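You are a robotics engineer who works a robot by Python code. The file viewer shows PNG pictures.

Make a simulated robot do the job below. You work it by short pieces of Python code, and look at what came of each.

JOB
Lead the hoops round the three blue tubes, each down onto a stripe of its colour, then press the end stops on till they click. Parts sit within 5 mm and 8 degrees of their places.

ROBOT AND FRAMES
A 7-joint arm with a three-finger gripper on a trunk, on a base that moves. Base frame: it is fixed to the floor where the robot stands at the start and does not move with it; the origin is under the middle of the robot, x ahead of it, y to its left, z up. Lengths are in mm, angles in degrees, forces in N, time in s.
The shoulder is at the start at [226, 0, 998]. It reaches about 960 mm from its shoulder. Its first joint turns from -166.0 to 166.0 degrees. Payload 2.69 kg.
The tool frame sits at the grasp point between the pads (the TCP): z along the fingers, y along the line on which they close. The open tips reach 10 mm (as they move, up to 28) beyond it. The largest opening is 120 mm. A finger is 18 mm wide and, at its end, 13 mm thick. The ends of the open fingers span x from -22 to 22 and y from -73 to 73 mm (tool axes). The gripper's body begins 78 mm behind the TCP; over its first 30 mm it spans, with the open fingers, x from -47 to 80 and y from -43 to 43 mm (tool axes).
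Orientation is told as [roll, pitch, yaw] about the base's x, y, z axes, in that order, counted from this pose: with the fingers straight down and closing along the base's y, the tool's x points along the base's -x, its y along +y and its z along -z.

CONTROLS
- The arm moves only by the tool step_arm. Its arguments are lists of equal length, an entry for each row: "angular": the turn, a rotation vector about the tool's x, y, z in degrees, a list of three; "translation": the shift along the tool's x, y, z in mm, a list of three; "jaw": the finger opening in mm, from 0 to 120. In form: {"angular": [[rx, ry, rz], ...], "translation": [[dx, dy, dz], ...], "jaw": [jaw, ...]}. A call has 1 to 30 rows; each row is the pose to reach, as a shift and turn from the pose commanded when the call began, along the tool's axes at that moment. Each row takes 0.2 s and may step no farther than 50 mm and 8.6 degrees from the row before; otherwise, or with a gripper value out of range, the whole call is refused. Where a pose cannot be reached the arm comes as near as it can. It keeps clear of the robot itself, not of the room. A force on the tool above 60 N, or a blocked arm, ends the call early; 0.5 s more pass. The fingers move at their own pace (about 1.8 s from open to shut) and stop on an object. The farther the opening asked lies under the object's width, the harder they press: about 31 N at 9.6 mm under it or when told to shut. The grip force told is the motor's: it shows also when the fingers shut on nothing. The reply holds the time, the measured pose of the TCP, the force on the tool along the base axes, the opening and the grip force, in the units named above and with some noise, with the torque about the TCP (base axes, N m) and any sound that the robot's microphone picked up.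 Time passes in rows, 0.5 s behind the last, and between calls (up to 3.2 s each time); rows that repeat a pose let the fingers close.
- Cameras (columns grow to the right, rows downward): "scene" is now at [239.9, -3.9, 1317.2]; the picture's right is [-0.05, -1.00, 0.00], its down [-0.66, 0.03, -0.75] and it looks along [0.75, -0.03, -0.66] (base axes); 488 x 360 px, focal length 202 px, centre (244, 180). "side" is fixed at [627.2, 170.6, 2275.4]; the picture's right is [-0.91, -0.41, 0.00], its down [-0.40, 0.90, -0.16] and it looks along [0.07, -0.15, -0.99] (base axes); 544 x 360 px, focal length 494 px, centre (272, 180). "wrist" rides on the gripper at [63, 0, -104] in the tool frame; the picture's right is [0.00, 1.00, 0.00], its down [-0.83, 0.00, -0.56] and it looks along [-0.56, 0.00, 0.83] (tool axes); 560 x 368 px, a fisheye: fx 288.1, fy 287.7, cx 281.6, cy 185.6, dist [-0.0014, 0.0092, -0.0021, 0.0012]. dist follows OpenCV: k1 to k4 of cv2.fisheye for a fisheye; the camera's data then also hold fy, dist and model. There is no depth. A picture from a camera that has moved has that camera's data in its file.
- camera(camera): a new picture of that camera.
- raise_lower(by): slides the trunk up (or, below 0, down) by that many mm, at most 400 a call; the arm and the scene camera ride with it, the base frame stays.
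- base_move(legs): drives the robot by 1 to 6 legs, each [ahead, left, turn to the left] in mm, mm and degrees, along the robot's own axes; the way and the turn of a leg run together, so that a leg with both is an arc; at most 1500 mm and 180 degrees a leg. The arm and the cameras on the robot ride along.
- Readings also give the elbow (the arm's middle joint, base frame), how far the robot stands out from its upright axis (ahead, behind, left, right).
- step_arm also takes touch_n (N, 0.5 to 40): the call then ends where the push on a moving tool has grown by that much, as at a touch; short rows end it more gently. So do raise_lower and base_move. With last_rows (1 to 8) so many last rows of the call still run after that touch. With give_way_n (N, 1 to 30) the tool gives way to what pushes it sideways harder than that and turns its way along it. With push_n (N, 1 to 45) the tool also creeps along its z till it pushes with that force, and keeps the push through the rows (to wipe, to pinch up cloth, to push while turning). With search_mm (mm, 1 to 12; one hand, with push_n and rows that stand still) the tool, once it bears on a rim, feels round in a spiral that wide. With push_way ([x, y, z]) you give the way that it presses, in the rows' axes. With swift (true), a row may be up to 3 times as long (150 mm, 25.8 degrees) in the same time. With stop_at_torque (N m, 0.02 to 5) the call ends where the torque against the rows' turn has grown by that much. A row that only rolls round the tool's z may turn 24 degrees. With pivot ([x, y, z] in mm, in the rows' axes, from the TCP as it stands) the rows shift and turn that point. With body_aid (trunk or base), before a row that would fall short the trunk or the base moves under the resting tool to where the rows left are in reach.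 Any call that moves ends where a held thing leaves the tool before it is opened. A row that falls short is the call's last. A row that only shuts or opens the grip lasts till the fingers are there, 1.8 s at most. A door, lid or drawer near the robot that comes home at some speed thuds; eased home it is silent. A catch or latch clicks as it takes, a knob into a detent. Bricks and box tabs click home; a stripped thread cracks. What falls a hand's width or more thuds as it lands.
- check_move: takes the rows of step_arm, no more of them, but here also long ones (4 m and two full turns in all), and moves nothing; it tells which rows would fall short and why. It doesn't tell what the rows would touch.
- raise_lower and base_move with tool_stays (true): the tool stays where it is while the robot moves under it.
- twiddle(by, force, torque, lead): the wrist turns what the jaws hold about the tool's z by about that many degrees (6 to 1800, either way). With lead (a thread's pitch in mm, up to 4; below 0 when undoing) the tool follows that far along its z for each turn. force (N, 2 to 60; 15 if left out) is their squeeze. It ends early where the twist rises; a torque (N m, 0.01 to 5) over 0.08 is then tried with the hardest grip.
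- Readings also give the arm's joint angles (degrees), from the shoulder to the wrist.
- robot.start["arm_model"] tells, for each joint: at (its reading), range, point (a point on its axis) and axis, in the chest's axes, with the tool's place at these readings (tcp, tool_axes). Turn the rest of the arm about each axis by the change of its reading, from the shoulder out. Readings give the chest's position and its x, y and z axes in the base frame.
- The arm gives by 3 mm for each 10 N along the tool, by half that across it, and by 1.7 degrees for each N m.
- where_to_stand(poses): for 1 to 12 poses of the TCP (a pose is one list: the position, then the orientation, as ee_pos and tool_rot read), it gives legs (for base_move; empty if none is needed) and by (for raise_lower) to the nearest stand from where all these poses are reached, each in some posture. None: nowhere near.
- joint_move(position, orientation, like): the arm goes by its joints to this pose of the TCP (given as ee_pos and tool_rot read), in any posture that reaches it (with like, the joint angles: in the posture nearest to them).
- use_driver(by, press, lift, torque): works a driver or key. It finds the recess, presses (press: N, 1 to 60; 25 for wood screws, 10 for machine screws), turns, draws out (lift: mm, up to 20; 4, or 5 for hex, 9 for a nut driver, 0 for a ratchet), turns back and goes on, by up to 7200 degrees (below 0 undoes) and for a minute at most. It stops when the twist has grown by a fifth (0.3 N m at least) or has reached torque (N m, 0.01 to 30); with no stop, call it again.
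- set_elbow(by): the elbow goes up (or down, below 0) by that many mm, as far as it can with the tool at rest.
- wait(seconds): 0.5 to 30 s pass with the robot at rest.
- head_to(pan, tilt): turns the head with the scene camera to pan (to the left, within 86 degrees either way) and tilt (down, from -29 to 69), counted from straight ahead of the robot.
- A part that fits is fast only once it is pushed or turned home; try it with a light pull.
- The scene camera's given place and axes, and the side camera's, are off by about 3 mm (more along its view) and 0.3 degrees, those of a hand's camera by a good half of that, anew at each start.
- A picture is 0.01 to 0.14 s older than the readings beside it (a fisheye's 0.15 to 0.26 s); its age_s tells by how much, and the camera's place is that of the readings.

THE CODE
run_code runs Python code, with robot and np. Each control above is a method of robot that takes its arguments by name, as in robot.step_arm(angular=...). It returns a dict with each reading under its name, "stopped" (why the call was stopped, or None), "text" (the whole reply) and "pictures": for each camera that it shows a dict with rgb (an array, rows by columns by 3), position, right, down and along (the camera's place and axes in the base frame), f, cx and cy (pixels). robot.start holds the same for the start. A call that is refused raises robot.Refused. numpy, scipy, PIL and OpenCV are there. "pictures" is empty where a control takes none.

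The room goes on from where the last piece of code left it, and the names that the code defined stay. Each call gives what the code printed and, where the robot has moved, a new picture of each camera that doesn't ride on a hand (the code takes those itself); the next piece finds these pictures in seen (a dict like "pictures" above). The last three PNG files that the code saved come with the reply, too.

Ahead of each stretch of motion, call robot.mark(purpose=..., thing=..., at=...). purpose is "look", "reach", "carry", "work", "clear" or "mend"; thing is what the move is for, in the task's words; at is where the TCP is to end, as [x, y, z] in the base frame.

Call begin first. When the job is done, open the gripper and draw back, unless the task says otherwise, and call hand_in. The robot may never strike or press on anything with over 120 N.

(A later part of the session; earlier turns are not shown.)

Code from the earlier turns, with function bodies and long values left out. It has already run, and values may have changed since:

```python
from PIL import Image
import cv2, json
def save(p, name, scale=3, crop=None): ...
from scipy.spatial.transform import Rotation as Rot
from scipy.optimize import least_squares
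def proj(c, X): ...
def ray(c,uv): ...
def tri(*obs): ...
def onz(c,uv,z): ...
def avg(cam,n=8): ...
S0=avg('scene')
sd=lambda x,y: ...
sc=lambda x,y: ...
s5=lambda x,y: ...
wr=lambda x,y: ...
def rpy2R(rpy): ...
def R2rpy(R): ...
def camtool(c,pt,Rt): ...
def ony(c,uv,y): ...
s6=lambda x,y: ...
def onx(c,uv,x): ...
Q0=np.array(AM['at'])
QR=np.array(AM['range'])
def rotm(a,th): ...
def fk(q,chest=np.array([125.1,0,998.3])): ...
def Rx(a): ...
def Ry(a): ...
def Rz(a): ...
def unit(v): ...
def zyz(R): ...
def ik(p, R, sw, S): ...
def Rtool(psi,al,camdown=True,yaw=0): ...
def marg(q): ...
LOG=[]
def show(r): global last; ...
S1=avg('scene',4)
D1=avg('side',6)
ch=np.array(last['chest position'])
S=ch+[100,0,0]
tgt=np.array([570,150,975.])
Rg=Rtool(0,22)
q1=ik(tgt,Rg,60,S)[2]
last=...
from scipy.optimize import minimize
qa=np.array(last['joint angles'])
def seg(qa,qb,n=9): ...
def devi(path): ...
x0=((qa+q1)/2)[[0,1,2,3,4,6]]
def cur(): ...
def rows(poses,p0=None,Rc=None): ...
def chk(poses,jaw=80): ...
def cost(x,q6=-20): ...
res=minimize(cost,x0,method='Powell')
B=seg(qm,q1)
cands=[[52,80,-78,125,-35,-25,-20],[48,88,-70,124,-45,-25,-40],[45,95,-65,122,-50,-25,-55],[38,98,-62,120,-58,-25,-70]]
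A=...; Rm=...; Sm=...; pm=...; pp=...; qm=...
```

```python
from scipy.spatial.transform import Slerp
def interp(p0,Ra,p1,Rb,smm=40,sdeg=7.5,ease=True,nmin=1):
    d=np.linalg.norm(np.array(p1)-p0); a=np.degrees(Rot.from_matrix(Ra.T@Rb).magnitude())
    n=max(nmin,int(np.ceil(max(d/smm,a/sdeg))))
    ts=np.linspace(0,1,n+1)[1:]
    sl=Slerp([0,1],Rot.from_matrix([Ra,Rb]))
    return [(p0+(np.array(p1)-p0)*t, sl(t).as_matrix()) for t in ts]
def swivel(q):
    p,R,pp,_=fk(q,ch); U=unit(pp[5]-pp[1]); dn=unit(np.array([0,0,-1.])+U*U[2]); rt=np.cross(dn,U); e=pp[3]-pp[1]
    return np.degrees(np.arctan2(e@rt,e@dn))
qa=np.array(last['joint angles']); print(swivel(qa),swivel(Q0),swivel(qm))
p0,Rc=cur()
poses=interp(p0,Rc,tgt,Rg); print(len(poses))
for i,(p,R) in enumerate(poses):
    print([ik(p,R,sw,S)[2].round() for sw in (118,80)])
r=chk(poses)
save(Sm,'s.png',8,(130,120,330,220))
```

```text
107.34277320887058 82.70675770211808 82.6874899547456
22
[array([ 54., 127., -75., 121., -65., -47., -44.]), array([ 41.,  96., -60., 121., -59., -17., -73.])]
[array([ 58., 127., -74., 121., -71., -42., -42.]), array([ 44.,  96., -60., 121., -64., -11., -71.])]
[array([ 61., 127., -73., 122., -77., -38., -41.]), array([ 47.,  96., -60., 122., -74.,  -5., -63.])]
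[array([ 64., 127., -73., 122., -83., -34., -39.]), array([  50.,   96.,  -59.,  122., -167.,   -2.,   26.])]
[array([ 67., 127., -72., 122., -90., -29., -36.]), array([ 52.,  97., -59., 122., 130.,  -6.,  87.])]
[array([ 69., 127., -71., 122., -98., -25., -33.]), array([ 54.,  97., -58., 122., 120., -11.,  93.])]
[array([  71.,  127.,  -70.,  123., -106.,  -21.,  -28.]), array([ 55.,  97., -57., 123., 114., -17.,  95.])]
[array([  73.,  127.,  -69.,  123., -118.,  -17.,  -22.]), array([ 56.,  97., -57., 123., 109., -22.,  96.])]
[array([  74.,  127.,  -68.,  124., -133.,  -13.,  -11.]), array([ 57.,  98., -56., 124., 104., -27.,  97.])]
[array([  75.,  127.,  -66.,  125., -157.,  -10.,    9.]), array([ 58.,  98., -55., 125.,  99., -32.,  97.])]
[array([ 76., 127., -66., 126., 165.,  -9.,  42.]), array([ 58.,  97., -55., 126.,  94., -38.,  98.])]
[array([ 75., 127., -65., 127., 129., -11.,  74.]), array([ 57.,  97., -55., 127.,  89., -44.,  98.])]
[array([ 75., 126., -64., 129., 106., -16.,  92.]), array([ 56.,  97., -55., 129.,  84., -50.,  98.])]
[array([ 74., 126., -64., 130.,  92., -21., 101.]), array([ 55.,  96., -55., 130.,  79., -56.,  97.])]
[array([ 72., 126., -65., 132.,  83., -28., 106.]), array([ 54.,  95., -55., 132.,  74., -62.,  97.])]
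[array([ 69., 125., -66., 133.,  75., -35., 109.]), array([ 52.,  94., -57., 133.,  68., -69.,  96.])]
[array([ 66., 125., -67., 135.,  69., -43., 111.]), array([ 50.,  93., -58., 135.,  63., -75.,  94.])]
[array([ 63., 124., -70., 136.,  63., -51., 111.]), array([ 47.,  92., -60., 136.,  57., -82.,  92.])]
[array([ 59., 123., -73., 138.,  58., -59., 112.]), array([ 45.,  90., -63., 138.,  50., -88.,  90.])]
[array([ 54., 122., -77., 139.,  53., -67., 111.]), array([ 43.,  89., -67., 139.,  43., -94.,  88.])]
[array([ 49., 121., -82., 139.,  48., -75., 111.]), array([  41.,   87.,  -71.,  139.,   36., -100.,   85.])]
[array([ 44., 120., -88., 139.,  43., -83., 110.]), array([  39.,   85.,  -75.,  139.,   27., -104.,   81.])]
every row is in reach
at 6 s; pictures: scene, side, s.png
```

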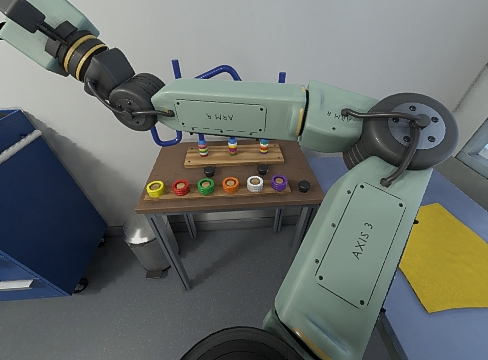

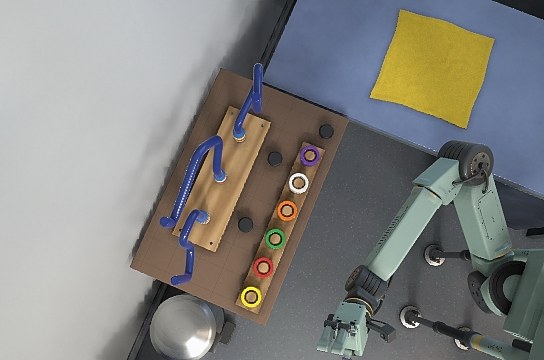

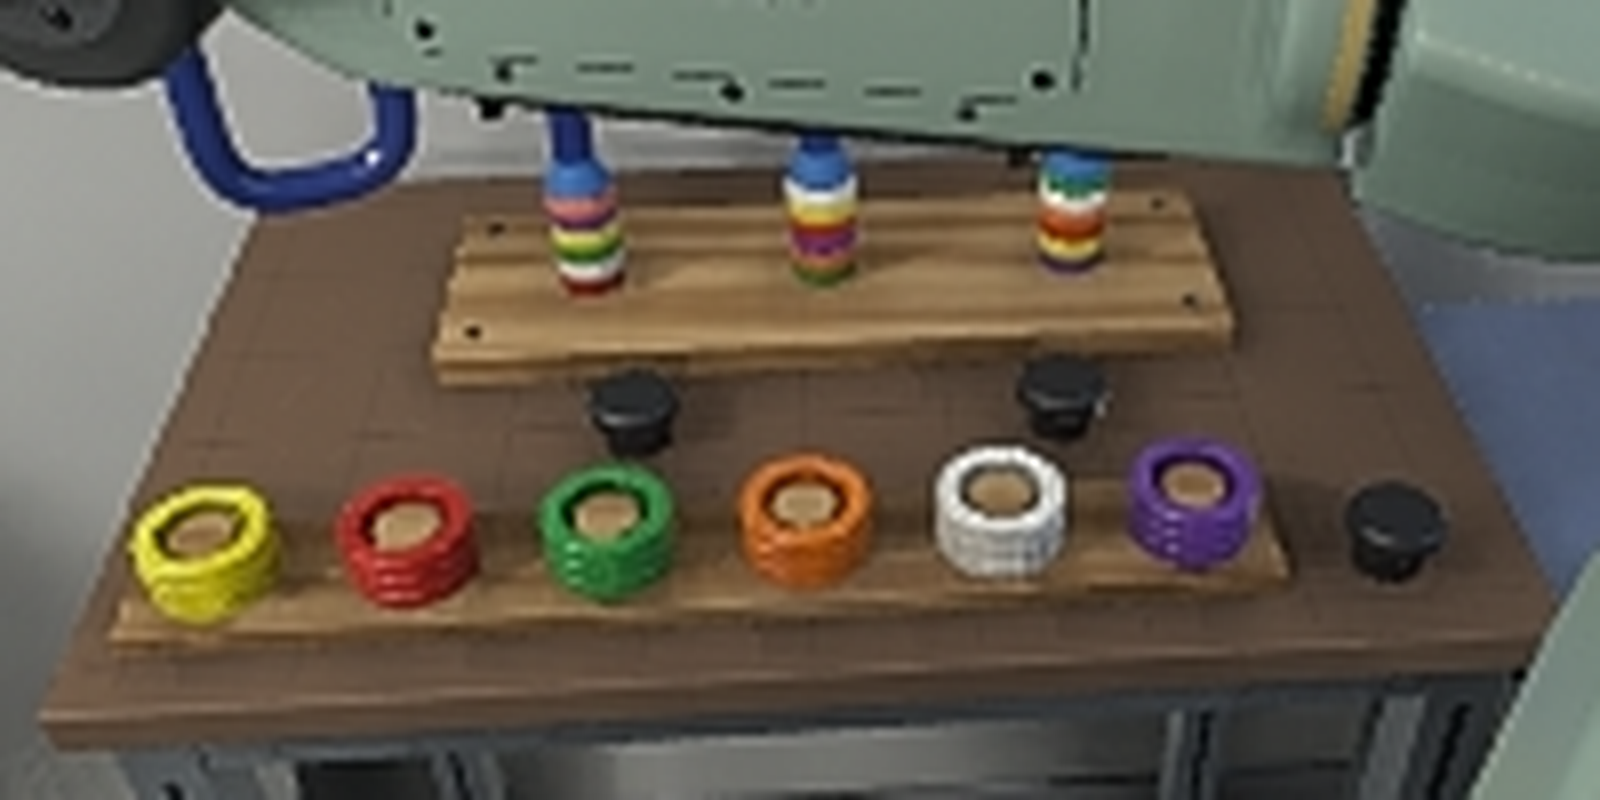

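```python
def resample(dense,smm=40,sdeg=7.5):
    # dense: list of (p,R) incl. start; even steps in the limiting measure
    P=np.array([p for p,R in dense]); Rs=Rot.from_matrix([R for p,R in dense])
    dp=np.linalg.norm(np.diff(P,axis=0),axis=1)/smm; da=np.degrees((Rs[:-1].inv()*Rs[1:]).magnitude())/sdeg
    s=np.r_[0,np.cumsum(np.maximum(np.maximum(dp,da),1e-6))]
    n=max(1,int(np.ceil(s[-1]))); t=np.linspace(0,s[-1],n+1)[1:]; t[-1]=s[-1]
    sl=Slerp(s,Rs)
    return [(np.array([np.interp(x,s,P[:,k]) for k in range(3)]), sl(x).as_matrix()) for x in t]
CMD=None
def go(poses,jaw,quiet=False,**kw):
    global last,CMD
    p0,Rc=CMD if CMD is not None else cur()
    a,t=rows(poses,p0,Rc)
    j=list(map(float,jaw)) if np.ndim(jaw) else [float(jaw)]*len(a)
    r=robot.step_arm(angular=a,translation=t,jaw=j,**kw); last=r; LOG.append({k:v for k,v in r.items() if k!='pictures'})
    CMD=poses[-1] if not r['stopped'] else None
    if not quiet: show(r)
    return r
q1=ik(tgt,Rg,75,S)[2]
dense=[]
pa,Ra=fk(qa,ch)[:2]; p0,Rc=cur(); dR=Rot.from_matrix(Rc@Ra.T).as_rotvec()
for t in np.linspace(0,1,60):
    p,R=fk(qa+(q1-qa)*t,ch)[:2]
    dense.append((p+(p0-pa)*(1-t), Rot.from_rotvec(dR*(1-t)).as_matrix()@R))
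poses=resample(dense); print(len(poses)); print(np.array([p for p,R in poses]).round().T)
r=chk(poses)
if 'every row' in r['text'] and len(poses)<=30:
    robot.mark(purpose='reach',thing='red hoop',at=tgt.tolist())
    r=go(poses,np.linspace(118,76,len(poses))); print(r['text']); print(swivel(last['joint angles']))
    S2=avg('scene',6); W2=avg('wrist',6); r2=r
    save(W2,'w.png',3); save(S2,'s.png',6,(110,40,350,220))
```

```text
29
[[ 451.  458.  465.  472.  480.  489.  498.  507.  517.  527.  536.  546.  555.  565.  573.  581.  588.  595.  600.  605.  608.  610.  610.  608.  605.  599.
   592.  582.  570.]
 [ 299.  291.  283.  274.  266.  257.  249.  241.  233.  225.  217.  210.  203.  196.  190.  184.  179.  175.  170.  167.  163.  160.  158.  156.  155.  153.
   152.  151.  150.]
 [1364. 1365. 1365. 1364. 1362. 1360. 1356. 1350. 1344. 1337. 1328. 1317. 1306. 1293. 1279. 1263. 1247. 1229. 1210. 1190. 1168. 1146. 1123. 1099. 1075. 1050.
  1025. 1000.  975.]]
would fall short: row 26, 27, 28, 29 (row 26: the arm would meet the robot's body; short by 6.0 mm and 78.0 degrees; another posture of the arm reaches the last pose; with body_aid the robot looks for a place from which the rows are in reach)
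at 6 s; pictures: scene, side
```

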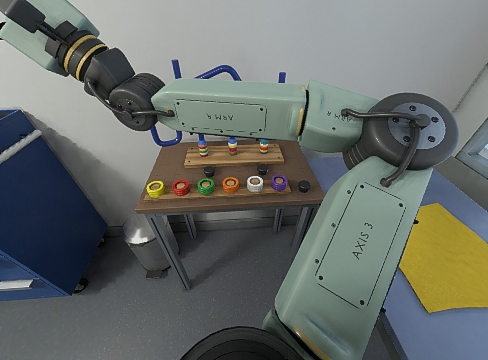

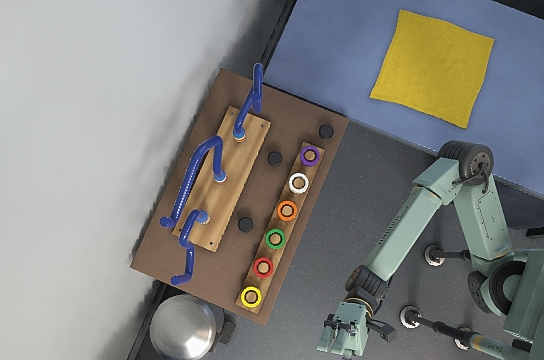

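```python
def jpath(qb,n=60,smm=40,sdeg=7.5):
    qa=np.array(last['joint angles']); dense=[]
    pa,Ra=fk(qa,ch)[:2]; p0,Rc=CMD if CMD is not None else cur(); dR=Rot.from_matrix(Rc@Ra.T).as_rotvec()
    for t in np.linspace(0,1,n):
        p,R=fk(qa+(qb-qa)*t,ch)[:2]
        dense.append((p+(p0-pa)*(1-t), Rot.from_rotvec(dR*(1-t)).as_matrix()@R))
    return resample(dense,smm,sdeg)
for t_,al,yaw,sw in (([570,150,975],22,0,100),([620,150,975],22,0,75),([620,150,975],15,0,75),([620,150,975],22,20,75),([620,50,975],22,0,75),([700,150,1000],22,0,75),([620,200,900],15,0,75),([620,150,975],22,0,100)):
    qb=ik(np.array(t_,float),Rtool(0,al,yaw=yaw),sw,S)[2]
    ps=jpath(qb,sdeg=8.5); print(t_,al,yaw,qb.round(),len(ps)); chk(ps[-30:])
for n in (24,25,26,27): chk(poses[:n])
```

```text
[570, 150, 975] 22 0 [ 43. 103. -82. 139.  37. -94.  97.] 27
every row is in reach
[620, 150, 975] 22 0 [ 38.  81. -74. 131.  24. -99.  74.] 26
would fall short: row 23 (row 23: joint 2, 5 at its end (1 is at the shoulder); short by 4.0 mm and 72.0 degrees; another posture of the arm reaches the last pose; with body_aid the robot looks for a place from which the rows are in reach)
[620, 150, 975] 15 0 [ 39.  79. -78. 133.  13. -97.  75.] 25
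every row is in reach
[620, 150, 975] 22 20 [ 51.  81. -74. 133.  35. -72.  61.] 26
every row is in reach
[620, 50, 975] 22 0 [ 57.  81. -74. 136.  29. -87.  69.] 26
would fall short: row 23, 24, 25, 26 (row 23: the arm would meet the robot's body; short by 6.0 mm and 84.0 degrees; another posture of the arm reaches the last pose; with body_aid the robot looks for a place from which the rows are in reach)
[700, 150, 1000] 22 0 [ 35.  84. -72. 117.  26. -89.  69.] 26
every row is in reach
[620, 200, 900] 15 0 [ 33.  74. -89. 129.   2. -98.  81.] 25
every row is in reach
[620, 150, 975] 22 0 [ 42. 103. -85. 131.  35. -87.  94.] 27
every row is in reach
every row is in reach
every row is in reach
would fall short: row 26 (row 26: the arm would meet the robot's body; short by 6.0 mm and 78.0 degrees; another posture of the arm reaches the last pose; with body_aid the robot looks for a place from which the rows are in reach)
would fall short: row 26, 27 (row 26: the arm would meet the robot's body; short by 6.0 mm and 78.0 degrees; another posture of the arm reaches the last pose; with body_aid the robot looks for a place from which the rows are in reach)
at 6 s; pictures: scene, side
```

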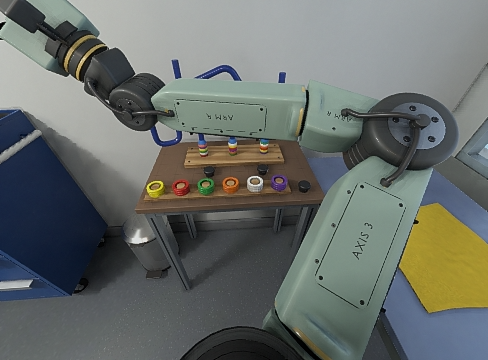

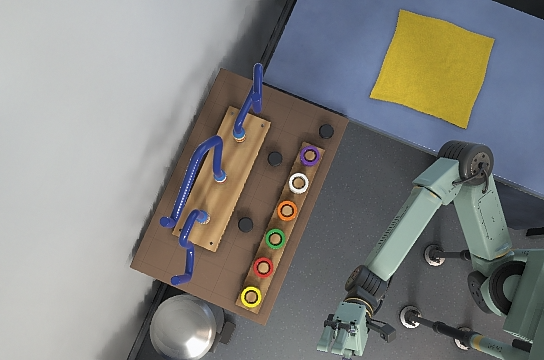

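```python
def chks(poses):
    a,t=rows(poses,*(CMD if CMD is not None else cur())); r=robot.check_move(angular=a,translation=t,jaw=[80]*len(a)); return r['text'][:150]
def probe(ps,step=3):
    ps=ps[step-1:-1:step]+[ps[-1]]
    p,R=ps[-1]; n=len(ps)
    for sg in (1,-1):
        print('   n',n,'roll',sg,chks(ps+[(p,R@Rz(sg*a)) for a in range(20,200,20)]))
print('stay'); probe([cur()],1)
for t_,al,yaw,sw in (([570,150,975],22,0,100),([620,150,975],15,0,75),([700,150,1000],22,0,75),([620,200,900],15,0,75)):
    qb=ik(np.array(t_,float),Rtool(0,al,yaw=yaw),sw,S)[2]
    ps=jpath(qb,sdeg=8.5); print(t_,al,yaw,qb.round(),len(ps)); probe(ps,2)
for n in (3,6,10,15,20):
    print(n); probe(poses[:n],1)
```

```text
stay
   n 1 roll 1 every row is in reach
   n 1 roll -1 would fall short: row 8, 9, 10 (row 8: joint 2, 7 at its end (1 is at the shoulder); short by 1.0 mm and 14.0 degrees; another posture of the arm reac
[570, 150, 975] 22 0 [ 43. 103. -82. 139.  37. -94.  97.] 27
   n 14 roll 1 every row is in reach
   n 14 roll -1 would fall short: row 16 (row 16: joint 7 at its end (1 is at the shoulder); short by 1.0 mm and 109.0 degrees; another posture of the arm reaches the
[620, 150, 975] 15 0 [ 39.  79. -78. 133.  13. -97.  75.] 25
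   n 13 roll 1 every row is in reach
   n 13 roll -1 every row is in reach
[700, 150, 1000] 22 0 [ 35.  84. -72. 117.  26. -89.  69.] 26
   n 13 roll 1 every row is in reach
   n 13 roll -1 would fall short: row 15 (row 15: the arm would meet the robot's body; short by 0.0 mm and 8.0 degrees; another posture of the arm reaches the last po
[620, 200, 900] 15 0 [ 33.  74. -89. 129.   2. -98.  81.] 25
   n 13 roll 1 every row is in reach
   n 13 roll -1 every row is in reach
3
   n 3 roll 1 would fall short: row 11, 12 (row 11: joint 2, 7 at its end (1 is at the shoulder); short by 1.0 mm and 59.0 degrees; another posture of the arm reach
   n 3 roll -1 would fall short: row 11, 12 (row 11: joint 2, 7 at its end (1 is at the shoulder); short by 2.0 mm and 19.0 degrees; another posture of the arm reach
6
   n 6 roll 1 would fall short: row 13, 14, 15 (row 13: joint 2, 7 at its end (1 is at the shoulder); short by 2.0 mm and 63.0 degrees; another posture of the arm r
   n 6 roll -1 would fall short: row 14, 15 (row 14: joint 2, 7 at its end (1 is at the shoulder); short by 2.0 mm and 4.0 degrees; another posture of the arm reache
10
   n 10 roll 1 would fall short: row 16, 17 (row 16: joint 5, 7 at its end (1 is at the shoulder); short by 2.0 mm and 20.0 degrees; another posture of the arm reach
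   n 10 roll -1 every row is in reach
15
   n 15 roll 1 would fall short: row 19, 20, 21, 22, 23 (row 19: joint 5 at its end (1 is at the shoulder); short by 0.0 mm and 48.0 degrees; another posture of the 
   n 15 roll -1 every row is in reach
20
   n 20 roll 1 would fall short: row 23, 24, 25, 26, 27, 28, 29 (row 23: joint 5 at its end (1 is at the shoulder); short by 0.0 mm and 38.0 degrees; another posture
   n 20 roll -1 every row is in reach
at 6 s; pictures: scene, side
```

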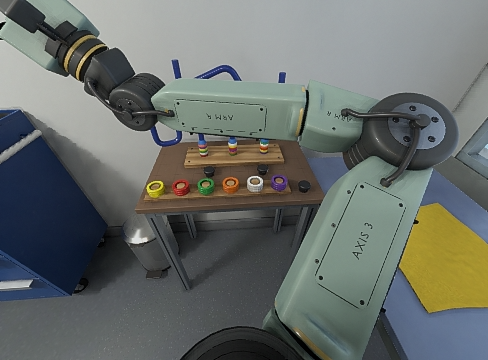

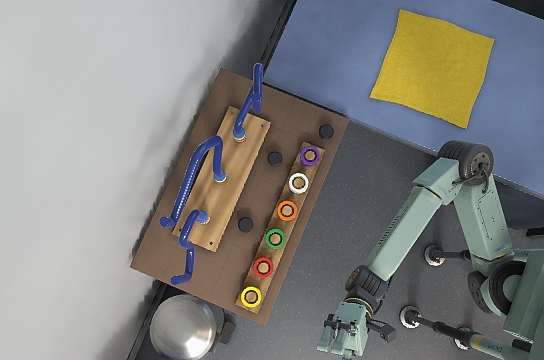

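```python
tgt=np.array([580,170,965.]); Rg=Rtool(0,20)
robot.mark(purpose='reach',thing='red hoop',at=tgt.tolist())
for sw in (70,80,60,90):
    q1=ik(tgt,Rg,sw,S)[2]; print(q1,devi(seg(qa,q1)))
    try:
        r=robot.joint_move(position=tgt.tolist(),orientation=R2rpy(Rg).tolist(),like=q1.tolist()); show(r); print(swivel(last['joint angles']))
        S2=avg('scene',6); W2=avg('wrist',6); r2=r
        save(W2,'w.png',3); save(S2,'s.png',6,(110,40,350,220)); break
    except robot.Refused as e: print('refused',e)
```

```text
[  33.61   74.79  -74.55  136.83   15.72 -107.21   72.76] 121.92677998133695
t 8.8 pos [579.6, 169.5, 964.2] rot [0.4, -70.2, -0.4] F [0.4, -0.3, 0.3] M [-0.01, 0.02, -0.01] gap 119.8 gf 0.1 
   q [32.6, 71.8, -73.0, 136.9, 13.3, -108.1, 69.7] elb [389.6, -157.4, 892.7] stop None
66.61666737308174
at 9 s; pictures: scene, side, w.png, s.png
```

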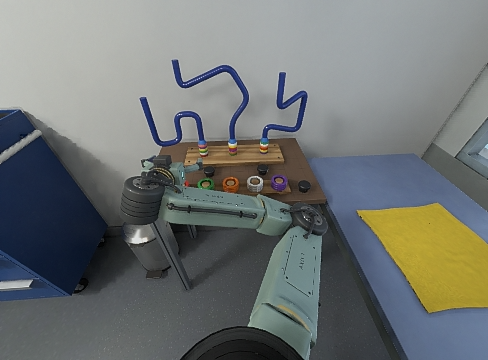

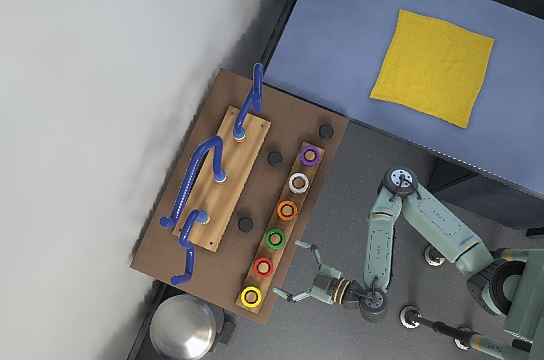

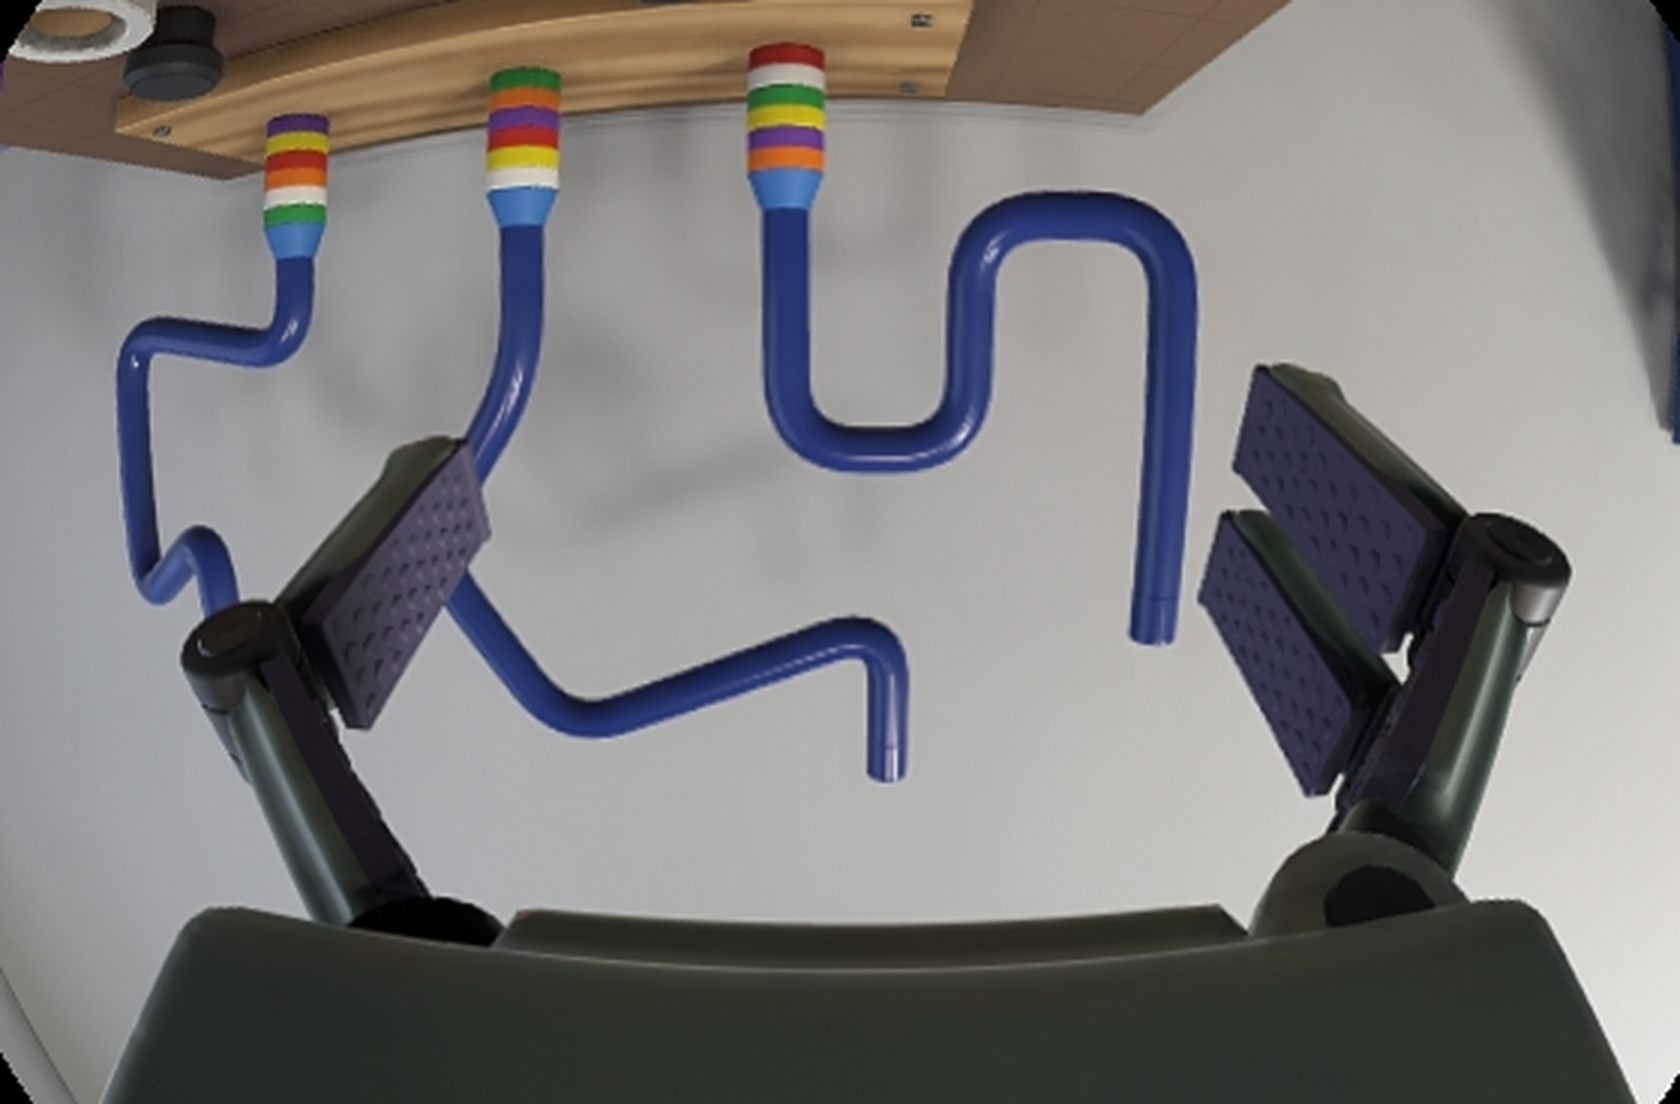

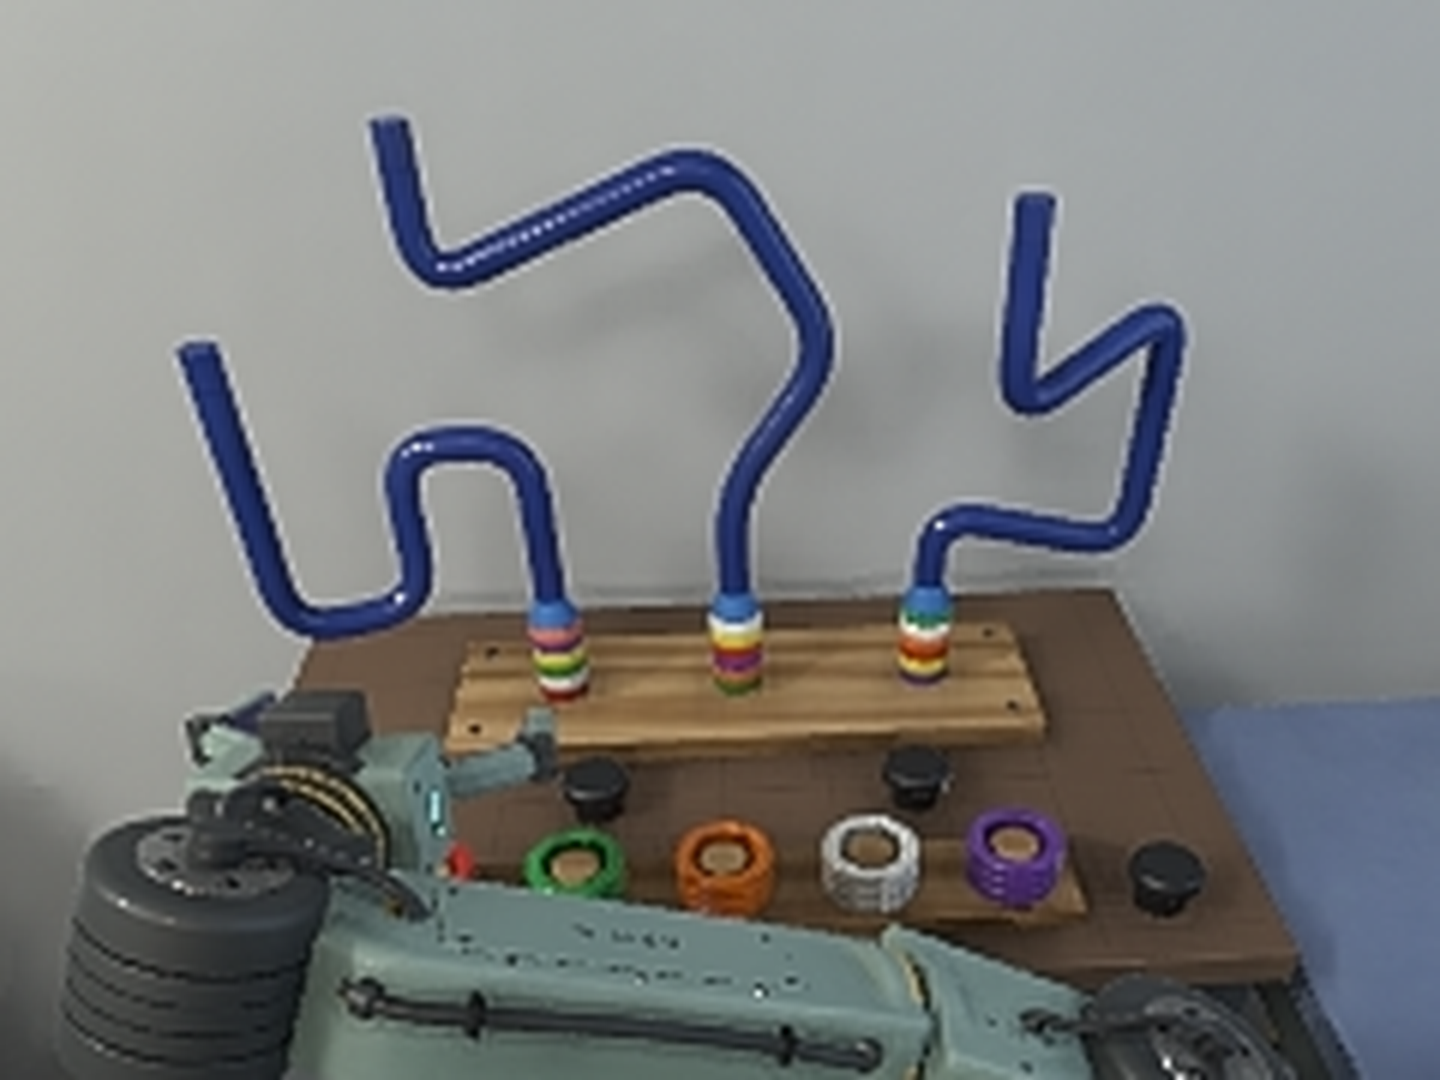

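```python
from scipy.ndimage import map_coordinates, gaussian_filter1d
w3=lambda x,y:(x/3,y/3); c6=lambda x,y:(110+x/6,40+y/6)
init={}
init['L']=[tri((W2,w3(*a)),(S2,c6(*b)))[0] for a,b in zip([(1153,636),(1178,215),(975,212),(968,450),(788,450),(785,208)],[(197,348),(295,630),(422,605),(398,443),(528,443),(553,603)])]
init['M']=[tri((W2,w3(*a)),(S2,c6(*b)))[0] for a,b in zip([(887,774),(888,615),(575,735),(430,530),(524,375),(521,226)],[(389,122),(420,285),(712,150),(832,350),(730,485),(735,598)])]
init['R']=[np.array([819.5,-165.5,1141.3])]+[tri((W2,w3(*a)),(S2,c6(*b)))[0] for a,b in zip([(207,525),(148,605),(128,328),(290,355),(294,257)],[(1015,420),(1178,305),(1128,542),(935,515),(928,590)])]
for k in init: print(k,np.array(init[k]))
def tubepts(V,rad,ns=None,ds=4.):
    # polyline V (tip first) with fillets; returns points, tangents, and the counts per piece
    V=np.asarray(V,float); P=[];T=[];cnt=[]; a=V[0]; ii=0
    rad=np.broadcast_to(rad,(len(V)-2,))
    for i in range(1,len(V)):
        d=unit(V[i]-V[i-1])
        if i<len(V)-1:
            e=unit(V[i+1]-V[i]); th=np.arccos(np.clip(d@e,-1,1)); t=rad[i-1]*np.tan(th/2); b=V[i]-d*t
        else: b=V[i]
        n=ns[ii] if ns else max(1,int(round(np.linalg.norm(b-a)/ds))); ii+=1; cnt.append(n)
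        u=((np.arange(n)+.5)/n)[:,None]; P.append(a+(b-a)*u); T.append(np.tile(d,(n,1)))
        if i<len(V)-1:
            nn=unit(e-d*(d@e)); c=b+nn*rad[i-1]
            n=ns[ii] if ns else max(1,int(round(rad[i-1]*th/ds))); ii+=1; cnt.append(n)
            u=((np.arange(n)+.5)/n*th)[:,None]
            P.append(c-nn*rad[i-1]*np.cos(u)+d*rad[i-1]*np.sin(u)); T.append(d*np.cos(u)+nn*np.sin(u)); a=V[i]+e*t
    return np.vstack(P),np.vstack(T),cnt
def overlay(c,curves,name,scale=3,crop=None,col=(255,0,0),rad=1):
    im=Image.fromarray(c['rgb']); crop=crop or (0,0,im.width,im.height); im=im.crop(crop)
    im=np.array(im.resize((int(im.width*scale),int(im.height*scale)),Image.BICUBIC))
    for X in curves:
        X=np.asarray(X); uv=proj(c,X) if X.shape[-1]==3 else X
        for u,v in uv:
            if np.isfinite(u+v) and abs(u)+abs(v)<5000: cv2.circle(im,(int(round(((u-crop[0])*scale-.5)*16)),int(round(((v-crop[1])*scale-.5)*16))),int(rad*16),col,-1,cv2.LINE_AA,4)
    Image.fromarray(im).save(name)
cur_=[tubepts(init[k],30)[0] for k in 'LMR']
overlay(D1,cur_,'d.png',5,(125,55,290,300)); overlay(W2,cur_,'w.png',2.5)
print([robot.camera(camera='wrist')['pictures']['wrist']['position'] for _ in range(4)])
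```

```text
L [[ 821.1  312.3 1067.9]
 [ 822.1  313.5  877.8]
 [ 851.5  228.3  878.2]
 [ 867.9  228.1  989.3]
 [ 865.1  142.8  989.3]
 [ 857.8  142.3  876. ]]
M [[ 883.   193.3 1169.1]
 [ 890.5  193.1 1079.3]
 [ 891.5   15.4 1152.6]
 [ 894.2  -60.7 1033.6]
 [ 876.2    9.5  950.5]
 [ 862.4   13.7  876.4]]
R [[ 819.5 -165.5 1141.3]
 [ 826.6 -169.  1014.5]
 [ 861.8 -269.  1071.8]
 [ 879.5 -275.4  898.8]
 [ 869.  -130.9  929.7]
 [ 869.  -127.1  875.6]]
[array([460.7, 170.1, 940.4]), array([460.7, 170.1, 940.4]), array([460.7, 170.1, 940.4]), array([460.7, 170.1, 940.4])]
at 9 s; pictures: d.png, w.png
```

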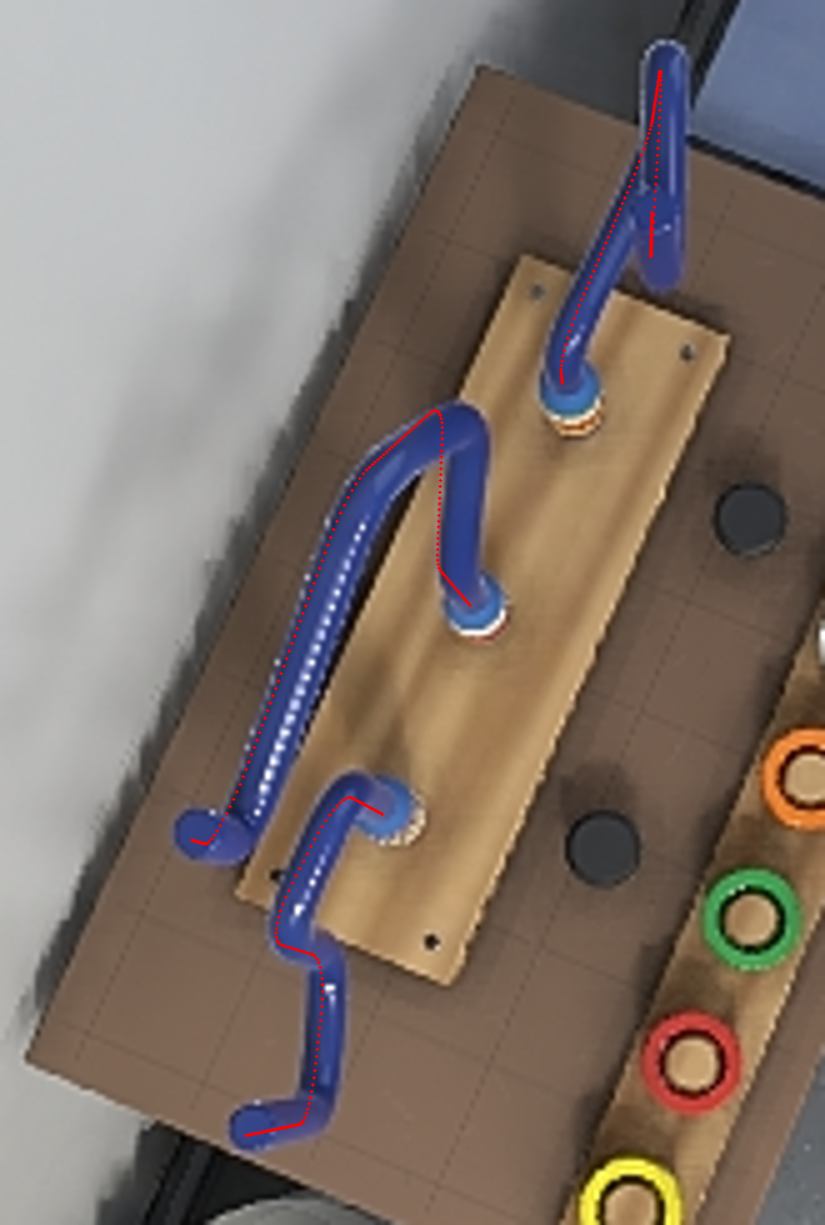

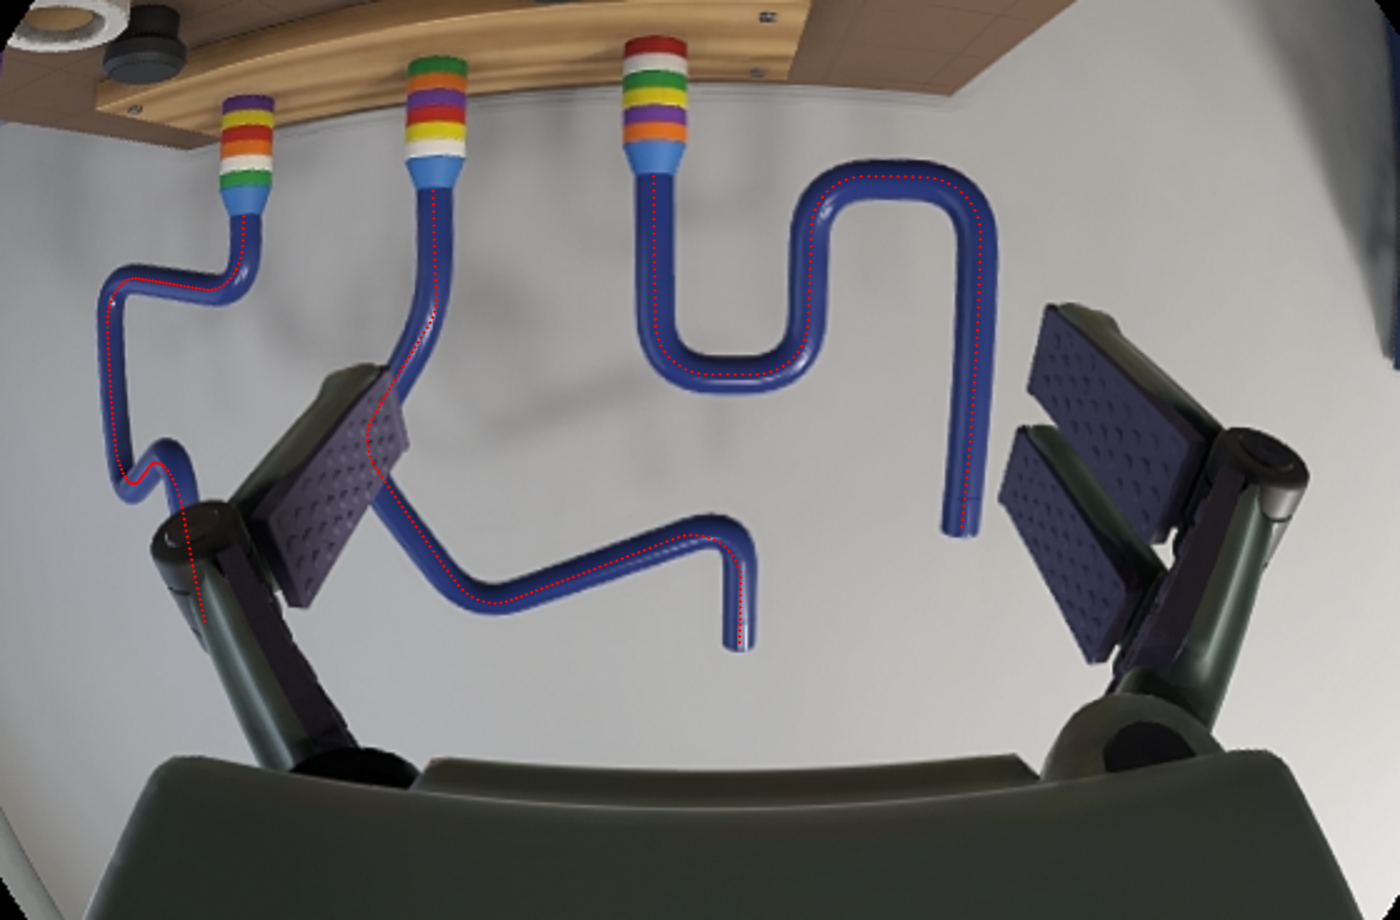

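```python
def corr(c,d):
    M=np.stack([c['right'],c['down'],c['along']],1)
    u,_,vt=np.linalg.svd(M); M=u@vt
    o=dict(c); o['position']=c['position']+M@d[:3]
    M=M@Rot.from_rotvec(d[3:6],degrees=True).as_matrix()
    o['right'],o['down'],o['along']=M.T
    return o
def fimg(c):
    if 'fl' not in c: c['fl']=c['rgb'].astype(np.float32)
    return c['fl']
def samp(c,uv):
    im=fimg(c); sh=uv.shape[:-1]; uv=uv.reshape(-1,2)
    out=np.stack([map_coordinates(im[...,k],[uv[:,1]-.5,uv[:,0]-.5],order=1,mode='nearest') for k in range(3)],-1)
    return out.reshape(*sh,3)
LUM=np.array([.299,.587,.114])
def findedge(c,uv,n,rng=2.5,off=1.8):
    # n points outward; returns offset, inside colour, outside colour, strength
    s=np.arange(-rng-off-.5,rng+off+.51,.1)
    prof=samp(c,uv[:,None,:]+s[None,:,None]*n[:,None,:])
    Y=prof@LUM; C=prof-Y[...,None]
    F=np.concatenate([Y[...,None],0.35*C],-1)
    g=np.linalg.norm(gaussian_filter1d(F,5,axis=1,order=1),axis=-1)*10
    g2=np.where(np.abs(s)[None]<=rng,g,0); i=g2.argmax(1); ar=np.arange(len(uv))
    a,b,d=g[ar,i-1],g[ar,i],g[ar,i+1]
    sub=np.clip((a-d)/(2*(a-2*b+d)-1e-9),-1,1)
    k=int(off*10)
    ok=(np.abs(s[i])<rng-.11)&(uv[:,0]>4)&(uv[:,1]>4)&(uv[:,0]<c['rgb'].shape[1]-4)&(uv[:,1]<c['rgb'].shape[0]-4)
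    return s[i]+sub*.1, prof[ar,i-k], prof[ar,i+k], b*ok
def isblue(x): return (x[...,2]>1.45*x[...,0]+5)&(x[...,2]>1.35*x[...,1]+5)&(x[...,2]>62)&(x[...,1]>x[...,0]-4)
def tubesil(c,P,T,r):
    v=P-c['position']; dist=np.linalg.norm(v,axis=1,keepdims=True); m=np.cross(T,v/dist); sn=np.linalg.norm(m,axis=1,keepdims=True); m/=sn+1e-9
    rr=r/np.sqrt(1-np.minimum((r/(dist*sn+1e-6))**2,.5))
    return np.vstack([P+m*rr,P-m*rr]),np.vstack([T,T]),np.vstack([m,-m]),np.r_[sn[:,0],sn[:,0]]
def imnormal(c,X,T,m):
    uv=proj(c,X); t=proj(c,X+T*.1)-uv; t/=np.linalg.norm(t,axis=1,keepdims=True)+1e-12
    n=np.stack([t[:,1],-t[:,0]],-1); sg=np.sign(np.sum(n*(proj(c,X+m*.1)-uv),1)); return uv,n*sg[:,None]
VIEWS=[('side',D1),('scene',S0),('scene',S1),('scene',Sm),('scene',S2),('wrist',W2)]
PAR={'V'+k:np.array(init[k]) for k in 'LMR'}
for k in 'LMR': PAR['r'+k]=np.full(4,30.)
PAR['tr']=np.array([10.]); 
for k in ('side','scene','wrist'): PAR['c'+k]=np.zeros(6); PAR['b'+k]=np.zeros(1)
def pack(par,keys): return np.concatenate([np.ravel(par[k]) for k in keys])
def unpack(x,par,keys):
    o=dict(par); i=0
    for k in keys: n=np.size(par[k]); o[k]=x[i:i+n].reshape(np.shape(par[k])); i+=n
    return o
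def camof(par,vi):
    ty,c=VIEWS[vi]; return corr(c,par['c'+ty]+par.get('v%d'%vi,0))
def tubemeas(par,rng):
    M=[]
    for k in 'LMR':
        P,T,ns=tubepts(par['V'+k],par['r'+k])
        for vi,(ty,c) in enumerate(VIEWS):
            fimg(c); cc=camof(par,vi); X,TT,m,sn=tubesil(cc,P,T,par['tr'][0]); uv,n=imnormal(cc,X,TT,m)
            o,ci,co,g=findedge(c,uv,n,rng*(1.6 if ty=='wrist' else 1))
            ok=isblue(ci)&~isblue(co)&(g>12)&(sn>.3)
            if ty!='side': ok&=(co@LUM>85)&((co.max(1)-co.min(1))<(22 if ty=='scene' else 70))
            idx=np.where(ok)[0]
            if len(idx)>3: M.append((k,vi,ns,idx,uv[idx]+o[idx,None]*n[idx],n[idx]))
    return M
def tuberes(par,M,cams):
    out=[]; cache={}
    for k,vi,ns,idx,uv,n in M:
        if k not in cache: cache[k]=tubepts(par['V'+k],par['r'+k],ns)
        P,T,_=cache[k]; X=tubesil(cams[vi],P,T,par['tr'][0])[0][idx]
        out.append(np.sum((proj(cams[vi],X)-uv)*n,1)+par['b'+VIEWS[vi][0]][0])
    return out
def priors(par):
    o=[par['cside']/[3,3,5,.3,.3,.3],par['cscene']/[3,3,5,.3,.3,.3],par['cwrist']/[1.7,1.7,2.5,.2,.2,.2],par['bside']/.3,par['bscene']/.3,par['bwrist']/.3]
    for k in par:
        if k[0]=='v' and k[1:].isdigit(): o.append(par[k]/[.3,.3,.3,.04,.04,.04])
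    return np.concatenate(o)
def fit1(par,rng,keys):
    M=tubemeas(par,rng)
    def f(x):
        p=unpack(x,par,keys); cams=[camof(p,i) for i in range(len(VIEWS))]
        ex=np.array([[p['V'+k][0,2]-par['V'+k][0,2],p['V'+k][-1,2]-876] for k in 'LMR']).ravel()
        return np.concatenate([np.concatenate(tuberes(p,M,cams))/.5,priors(p),ex])
    r=least_squares(f,pack(par,keys),loss='soft_l1',max_nfev=15); p=unpack(r.x,par,keys)
    rs=tuberes(p,M,[camof(p,i) for i in range(len(VIEWS))])
    return p,M,rs
import time; t0=time.time()
keys=['VL','VM','VR','rL','rM','rR','tr','cside','cscene','cwrist','bside','bscene','bwrist']
for rng in (3,3,2.5,2,1.5,1.2):
    PAR,M,rs=fit1(PAR,rng,keys)
print(time.time()-t0)
for m,r_ in zip(M,rs): print(m[0],m[1],len(r_),np.round(np.median(np.abs(r_)),2),np.round(r_.std(),2),end=' | ')
for k in keys: print(k,PAR[k])
def drawtubes(vi,name,scale,crop=None):
    cc=camof(PAR,vi); overlay(cc,[tubesil(cc,*tubepts(PAR['V'+k],PAR['r'+k])[:2],PAR['tr'][0])[0] for k in 'LMR'],name,scale,crop)
drawtubes(0,'d.png',5,(125,55,290,300)); drawtubes(5,'w.png',2.5); drawtubes(4,'s.png',7,(130,50,320,165))
```

```text
45.830968618392944
L 0 94 0.17 0.22 | L 1 107 0.11 0.2 | L 3 84 0.11 0.16 | L 4 247 0.12 0.15 | L 5 236 0.12 0.16 | M 0 183 0.16 0.31 | M 1 143 0.09 0.12 | M 2 208 0.11 0.13 | M 3 104 0.1 0.13 | M 4 278 0.09 0.14 | M 5 191 0.1 0.16 | R 0 142 0.24 0.49 | R 1 125 0.13 0.21 | R 2 165 0.12 0.17 | R 3 15 0.14 0.15 | R 4 247 0.12 0.16 | R 5 170 0.11 0.16 | VL [[ 820.78  311.68 1067.9 ]
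 [ 819.54  310.06  878.47]
 [ 851.41  226.37  879.23]
 [ 861.53  225.64  988.09]
 [ 862.76  142.11  988.93]
 [ 862.91  140.64  876.  ]]
VM [[ 881.52  192.72 1169.1 ]
 [ 881.65  192.03 1079.18]
 [ 885.     12.76 1149.69]
 [ 876.74  -57.89 1040.8 ]
 [ 866.79   10.96  950.03]
 [ 867.5    10.21  876.  ]]
VR [[ 812.82 -161.95 1141.29]
 [ 821.46 -165.14 1016.21]
 [ 859.8  -266.96 1071.12]
 [ 870.38 -267.87  902.87]
 [ 869.62 -131.86  929.84]
 [ 866.07 -126.97  876.  ]]
rL [30.94 31.4  29.87 30.24]
rM [ 19.94  39.46  48.36 105.34]
rR [19.27 17.34 23.67 24.05]
tr [10.95]
cside [-0.06 -1.51 -3.96 -0.15 -0.05 -0.21]
cscene [-1.16 -1.22  5.4  -0.01  0.03  0.03]
cwrist [ 0.01 -0.21 -2.51 -0.04 -0.09 -0.3 ]
bside [-0.08]
bscene [-0.09]
bwrist [-0.08]
at 9 s; pictures: d.png, w.png, s.png
```

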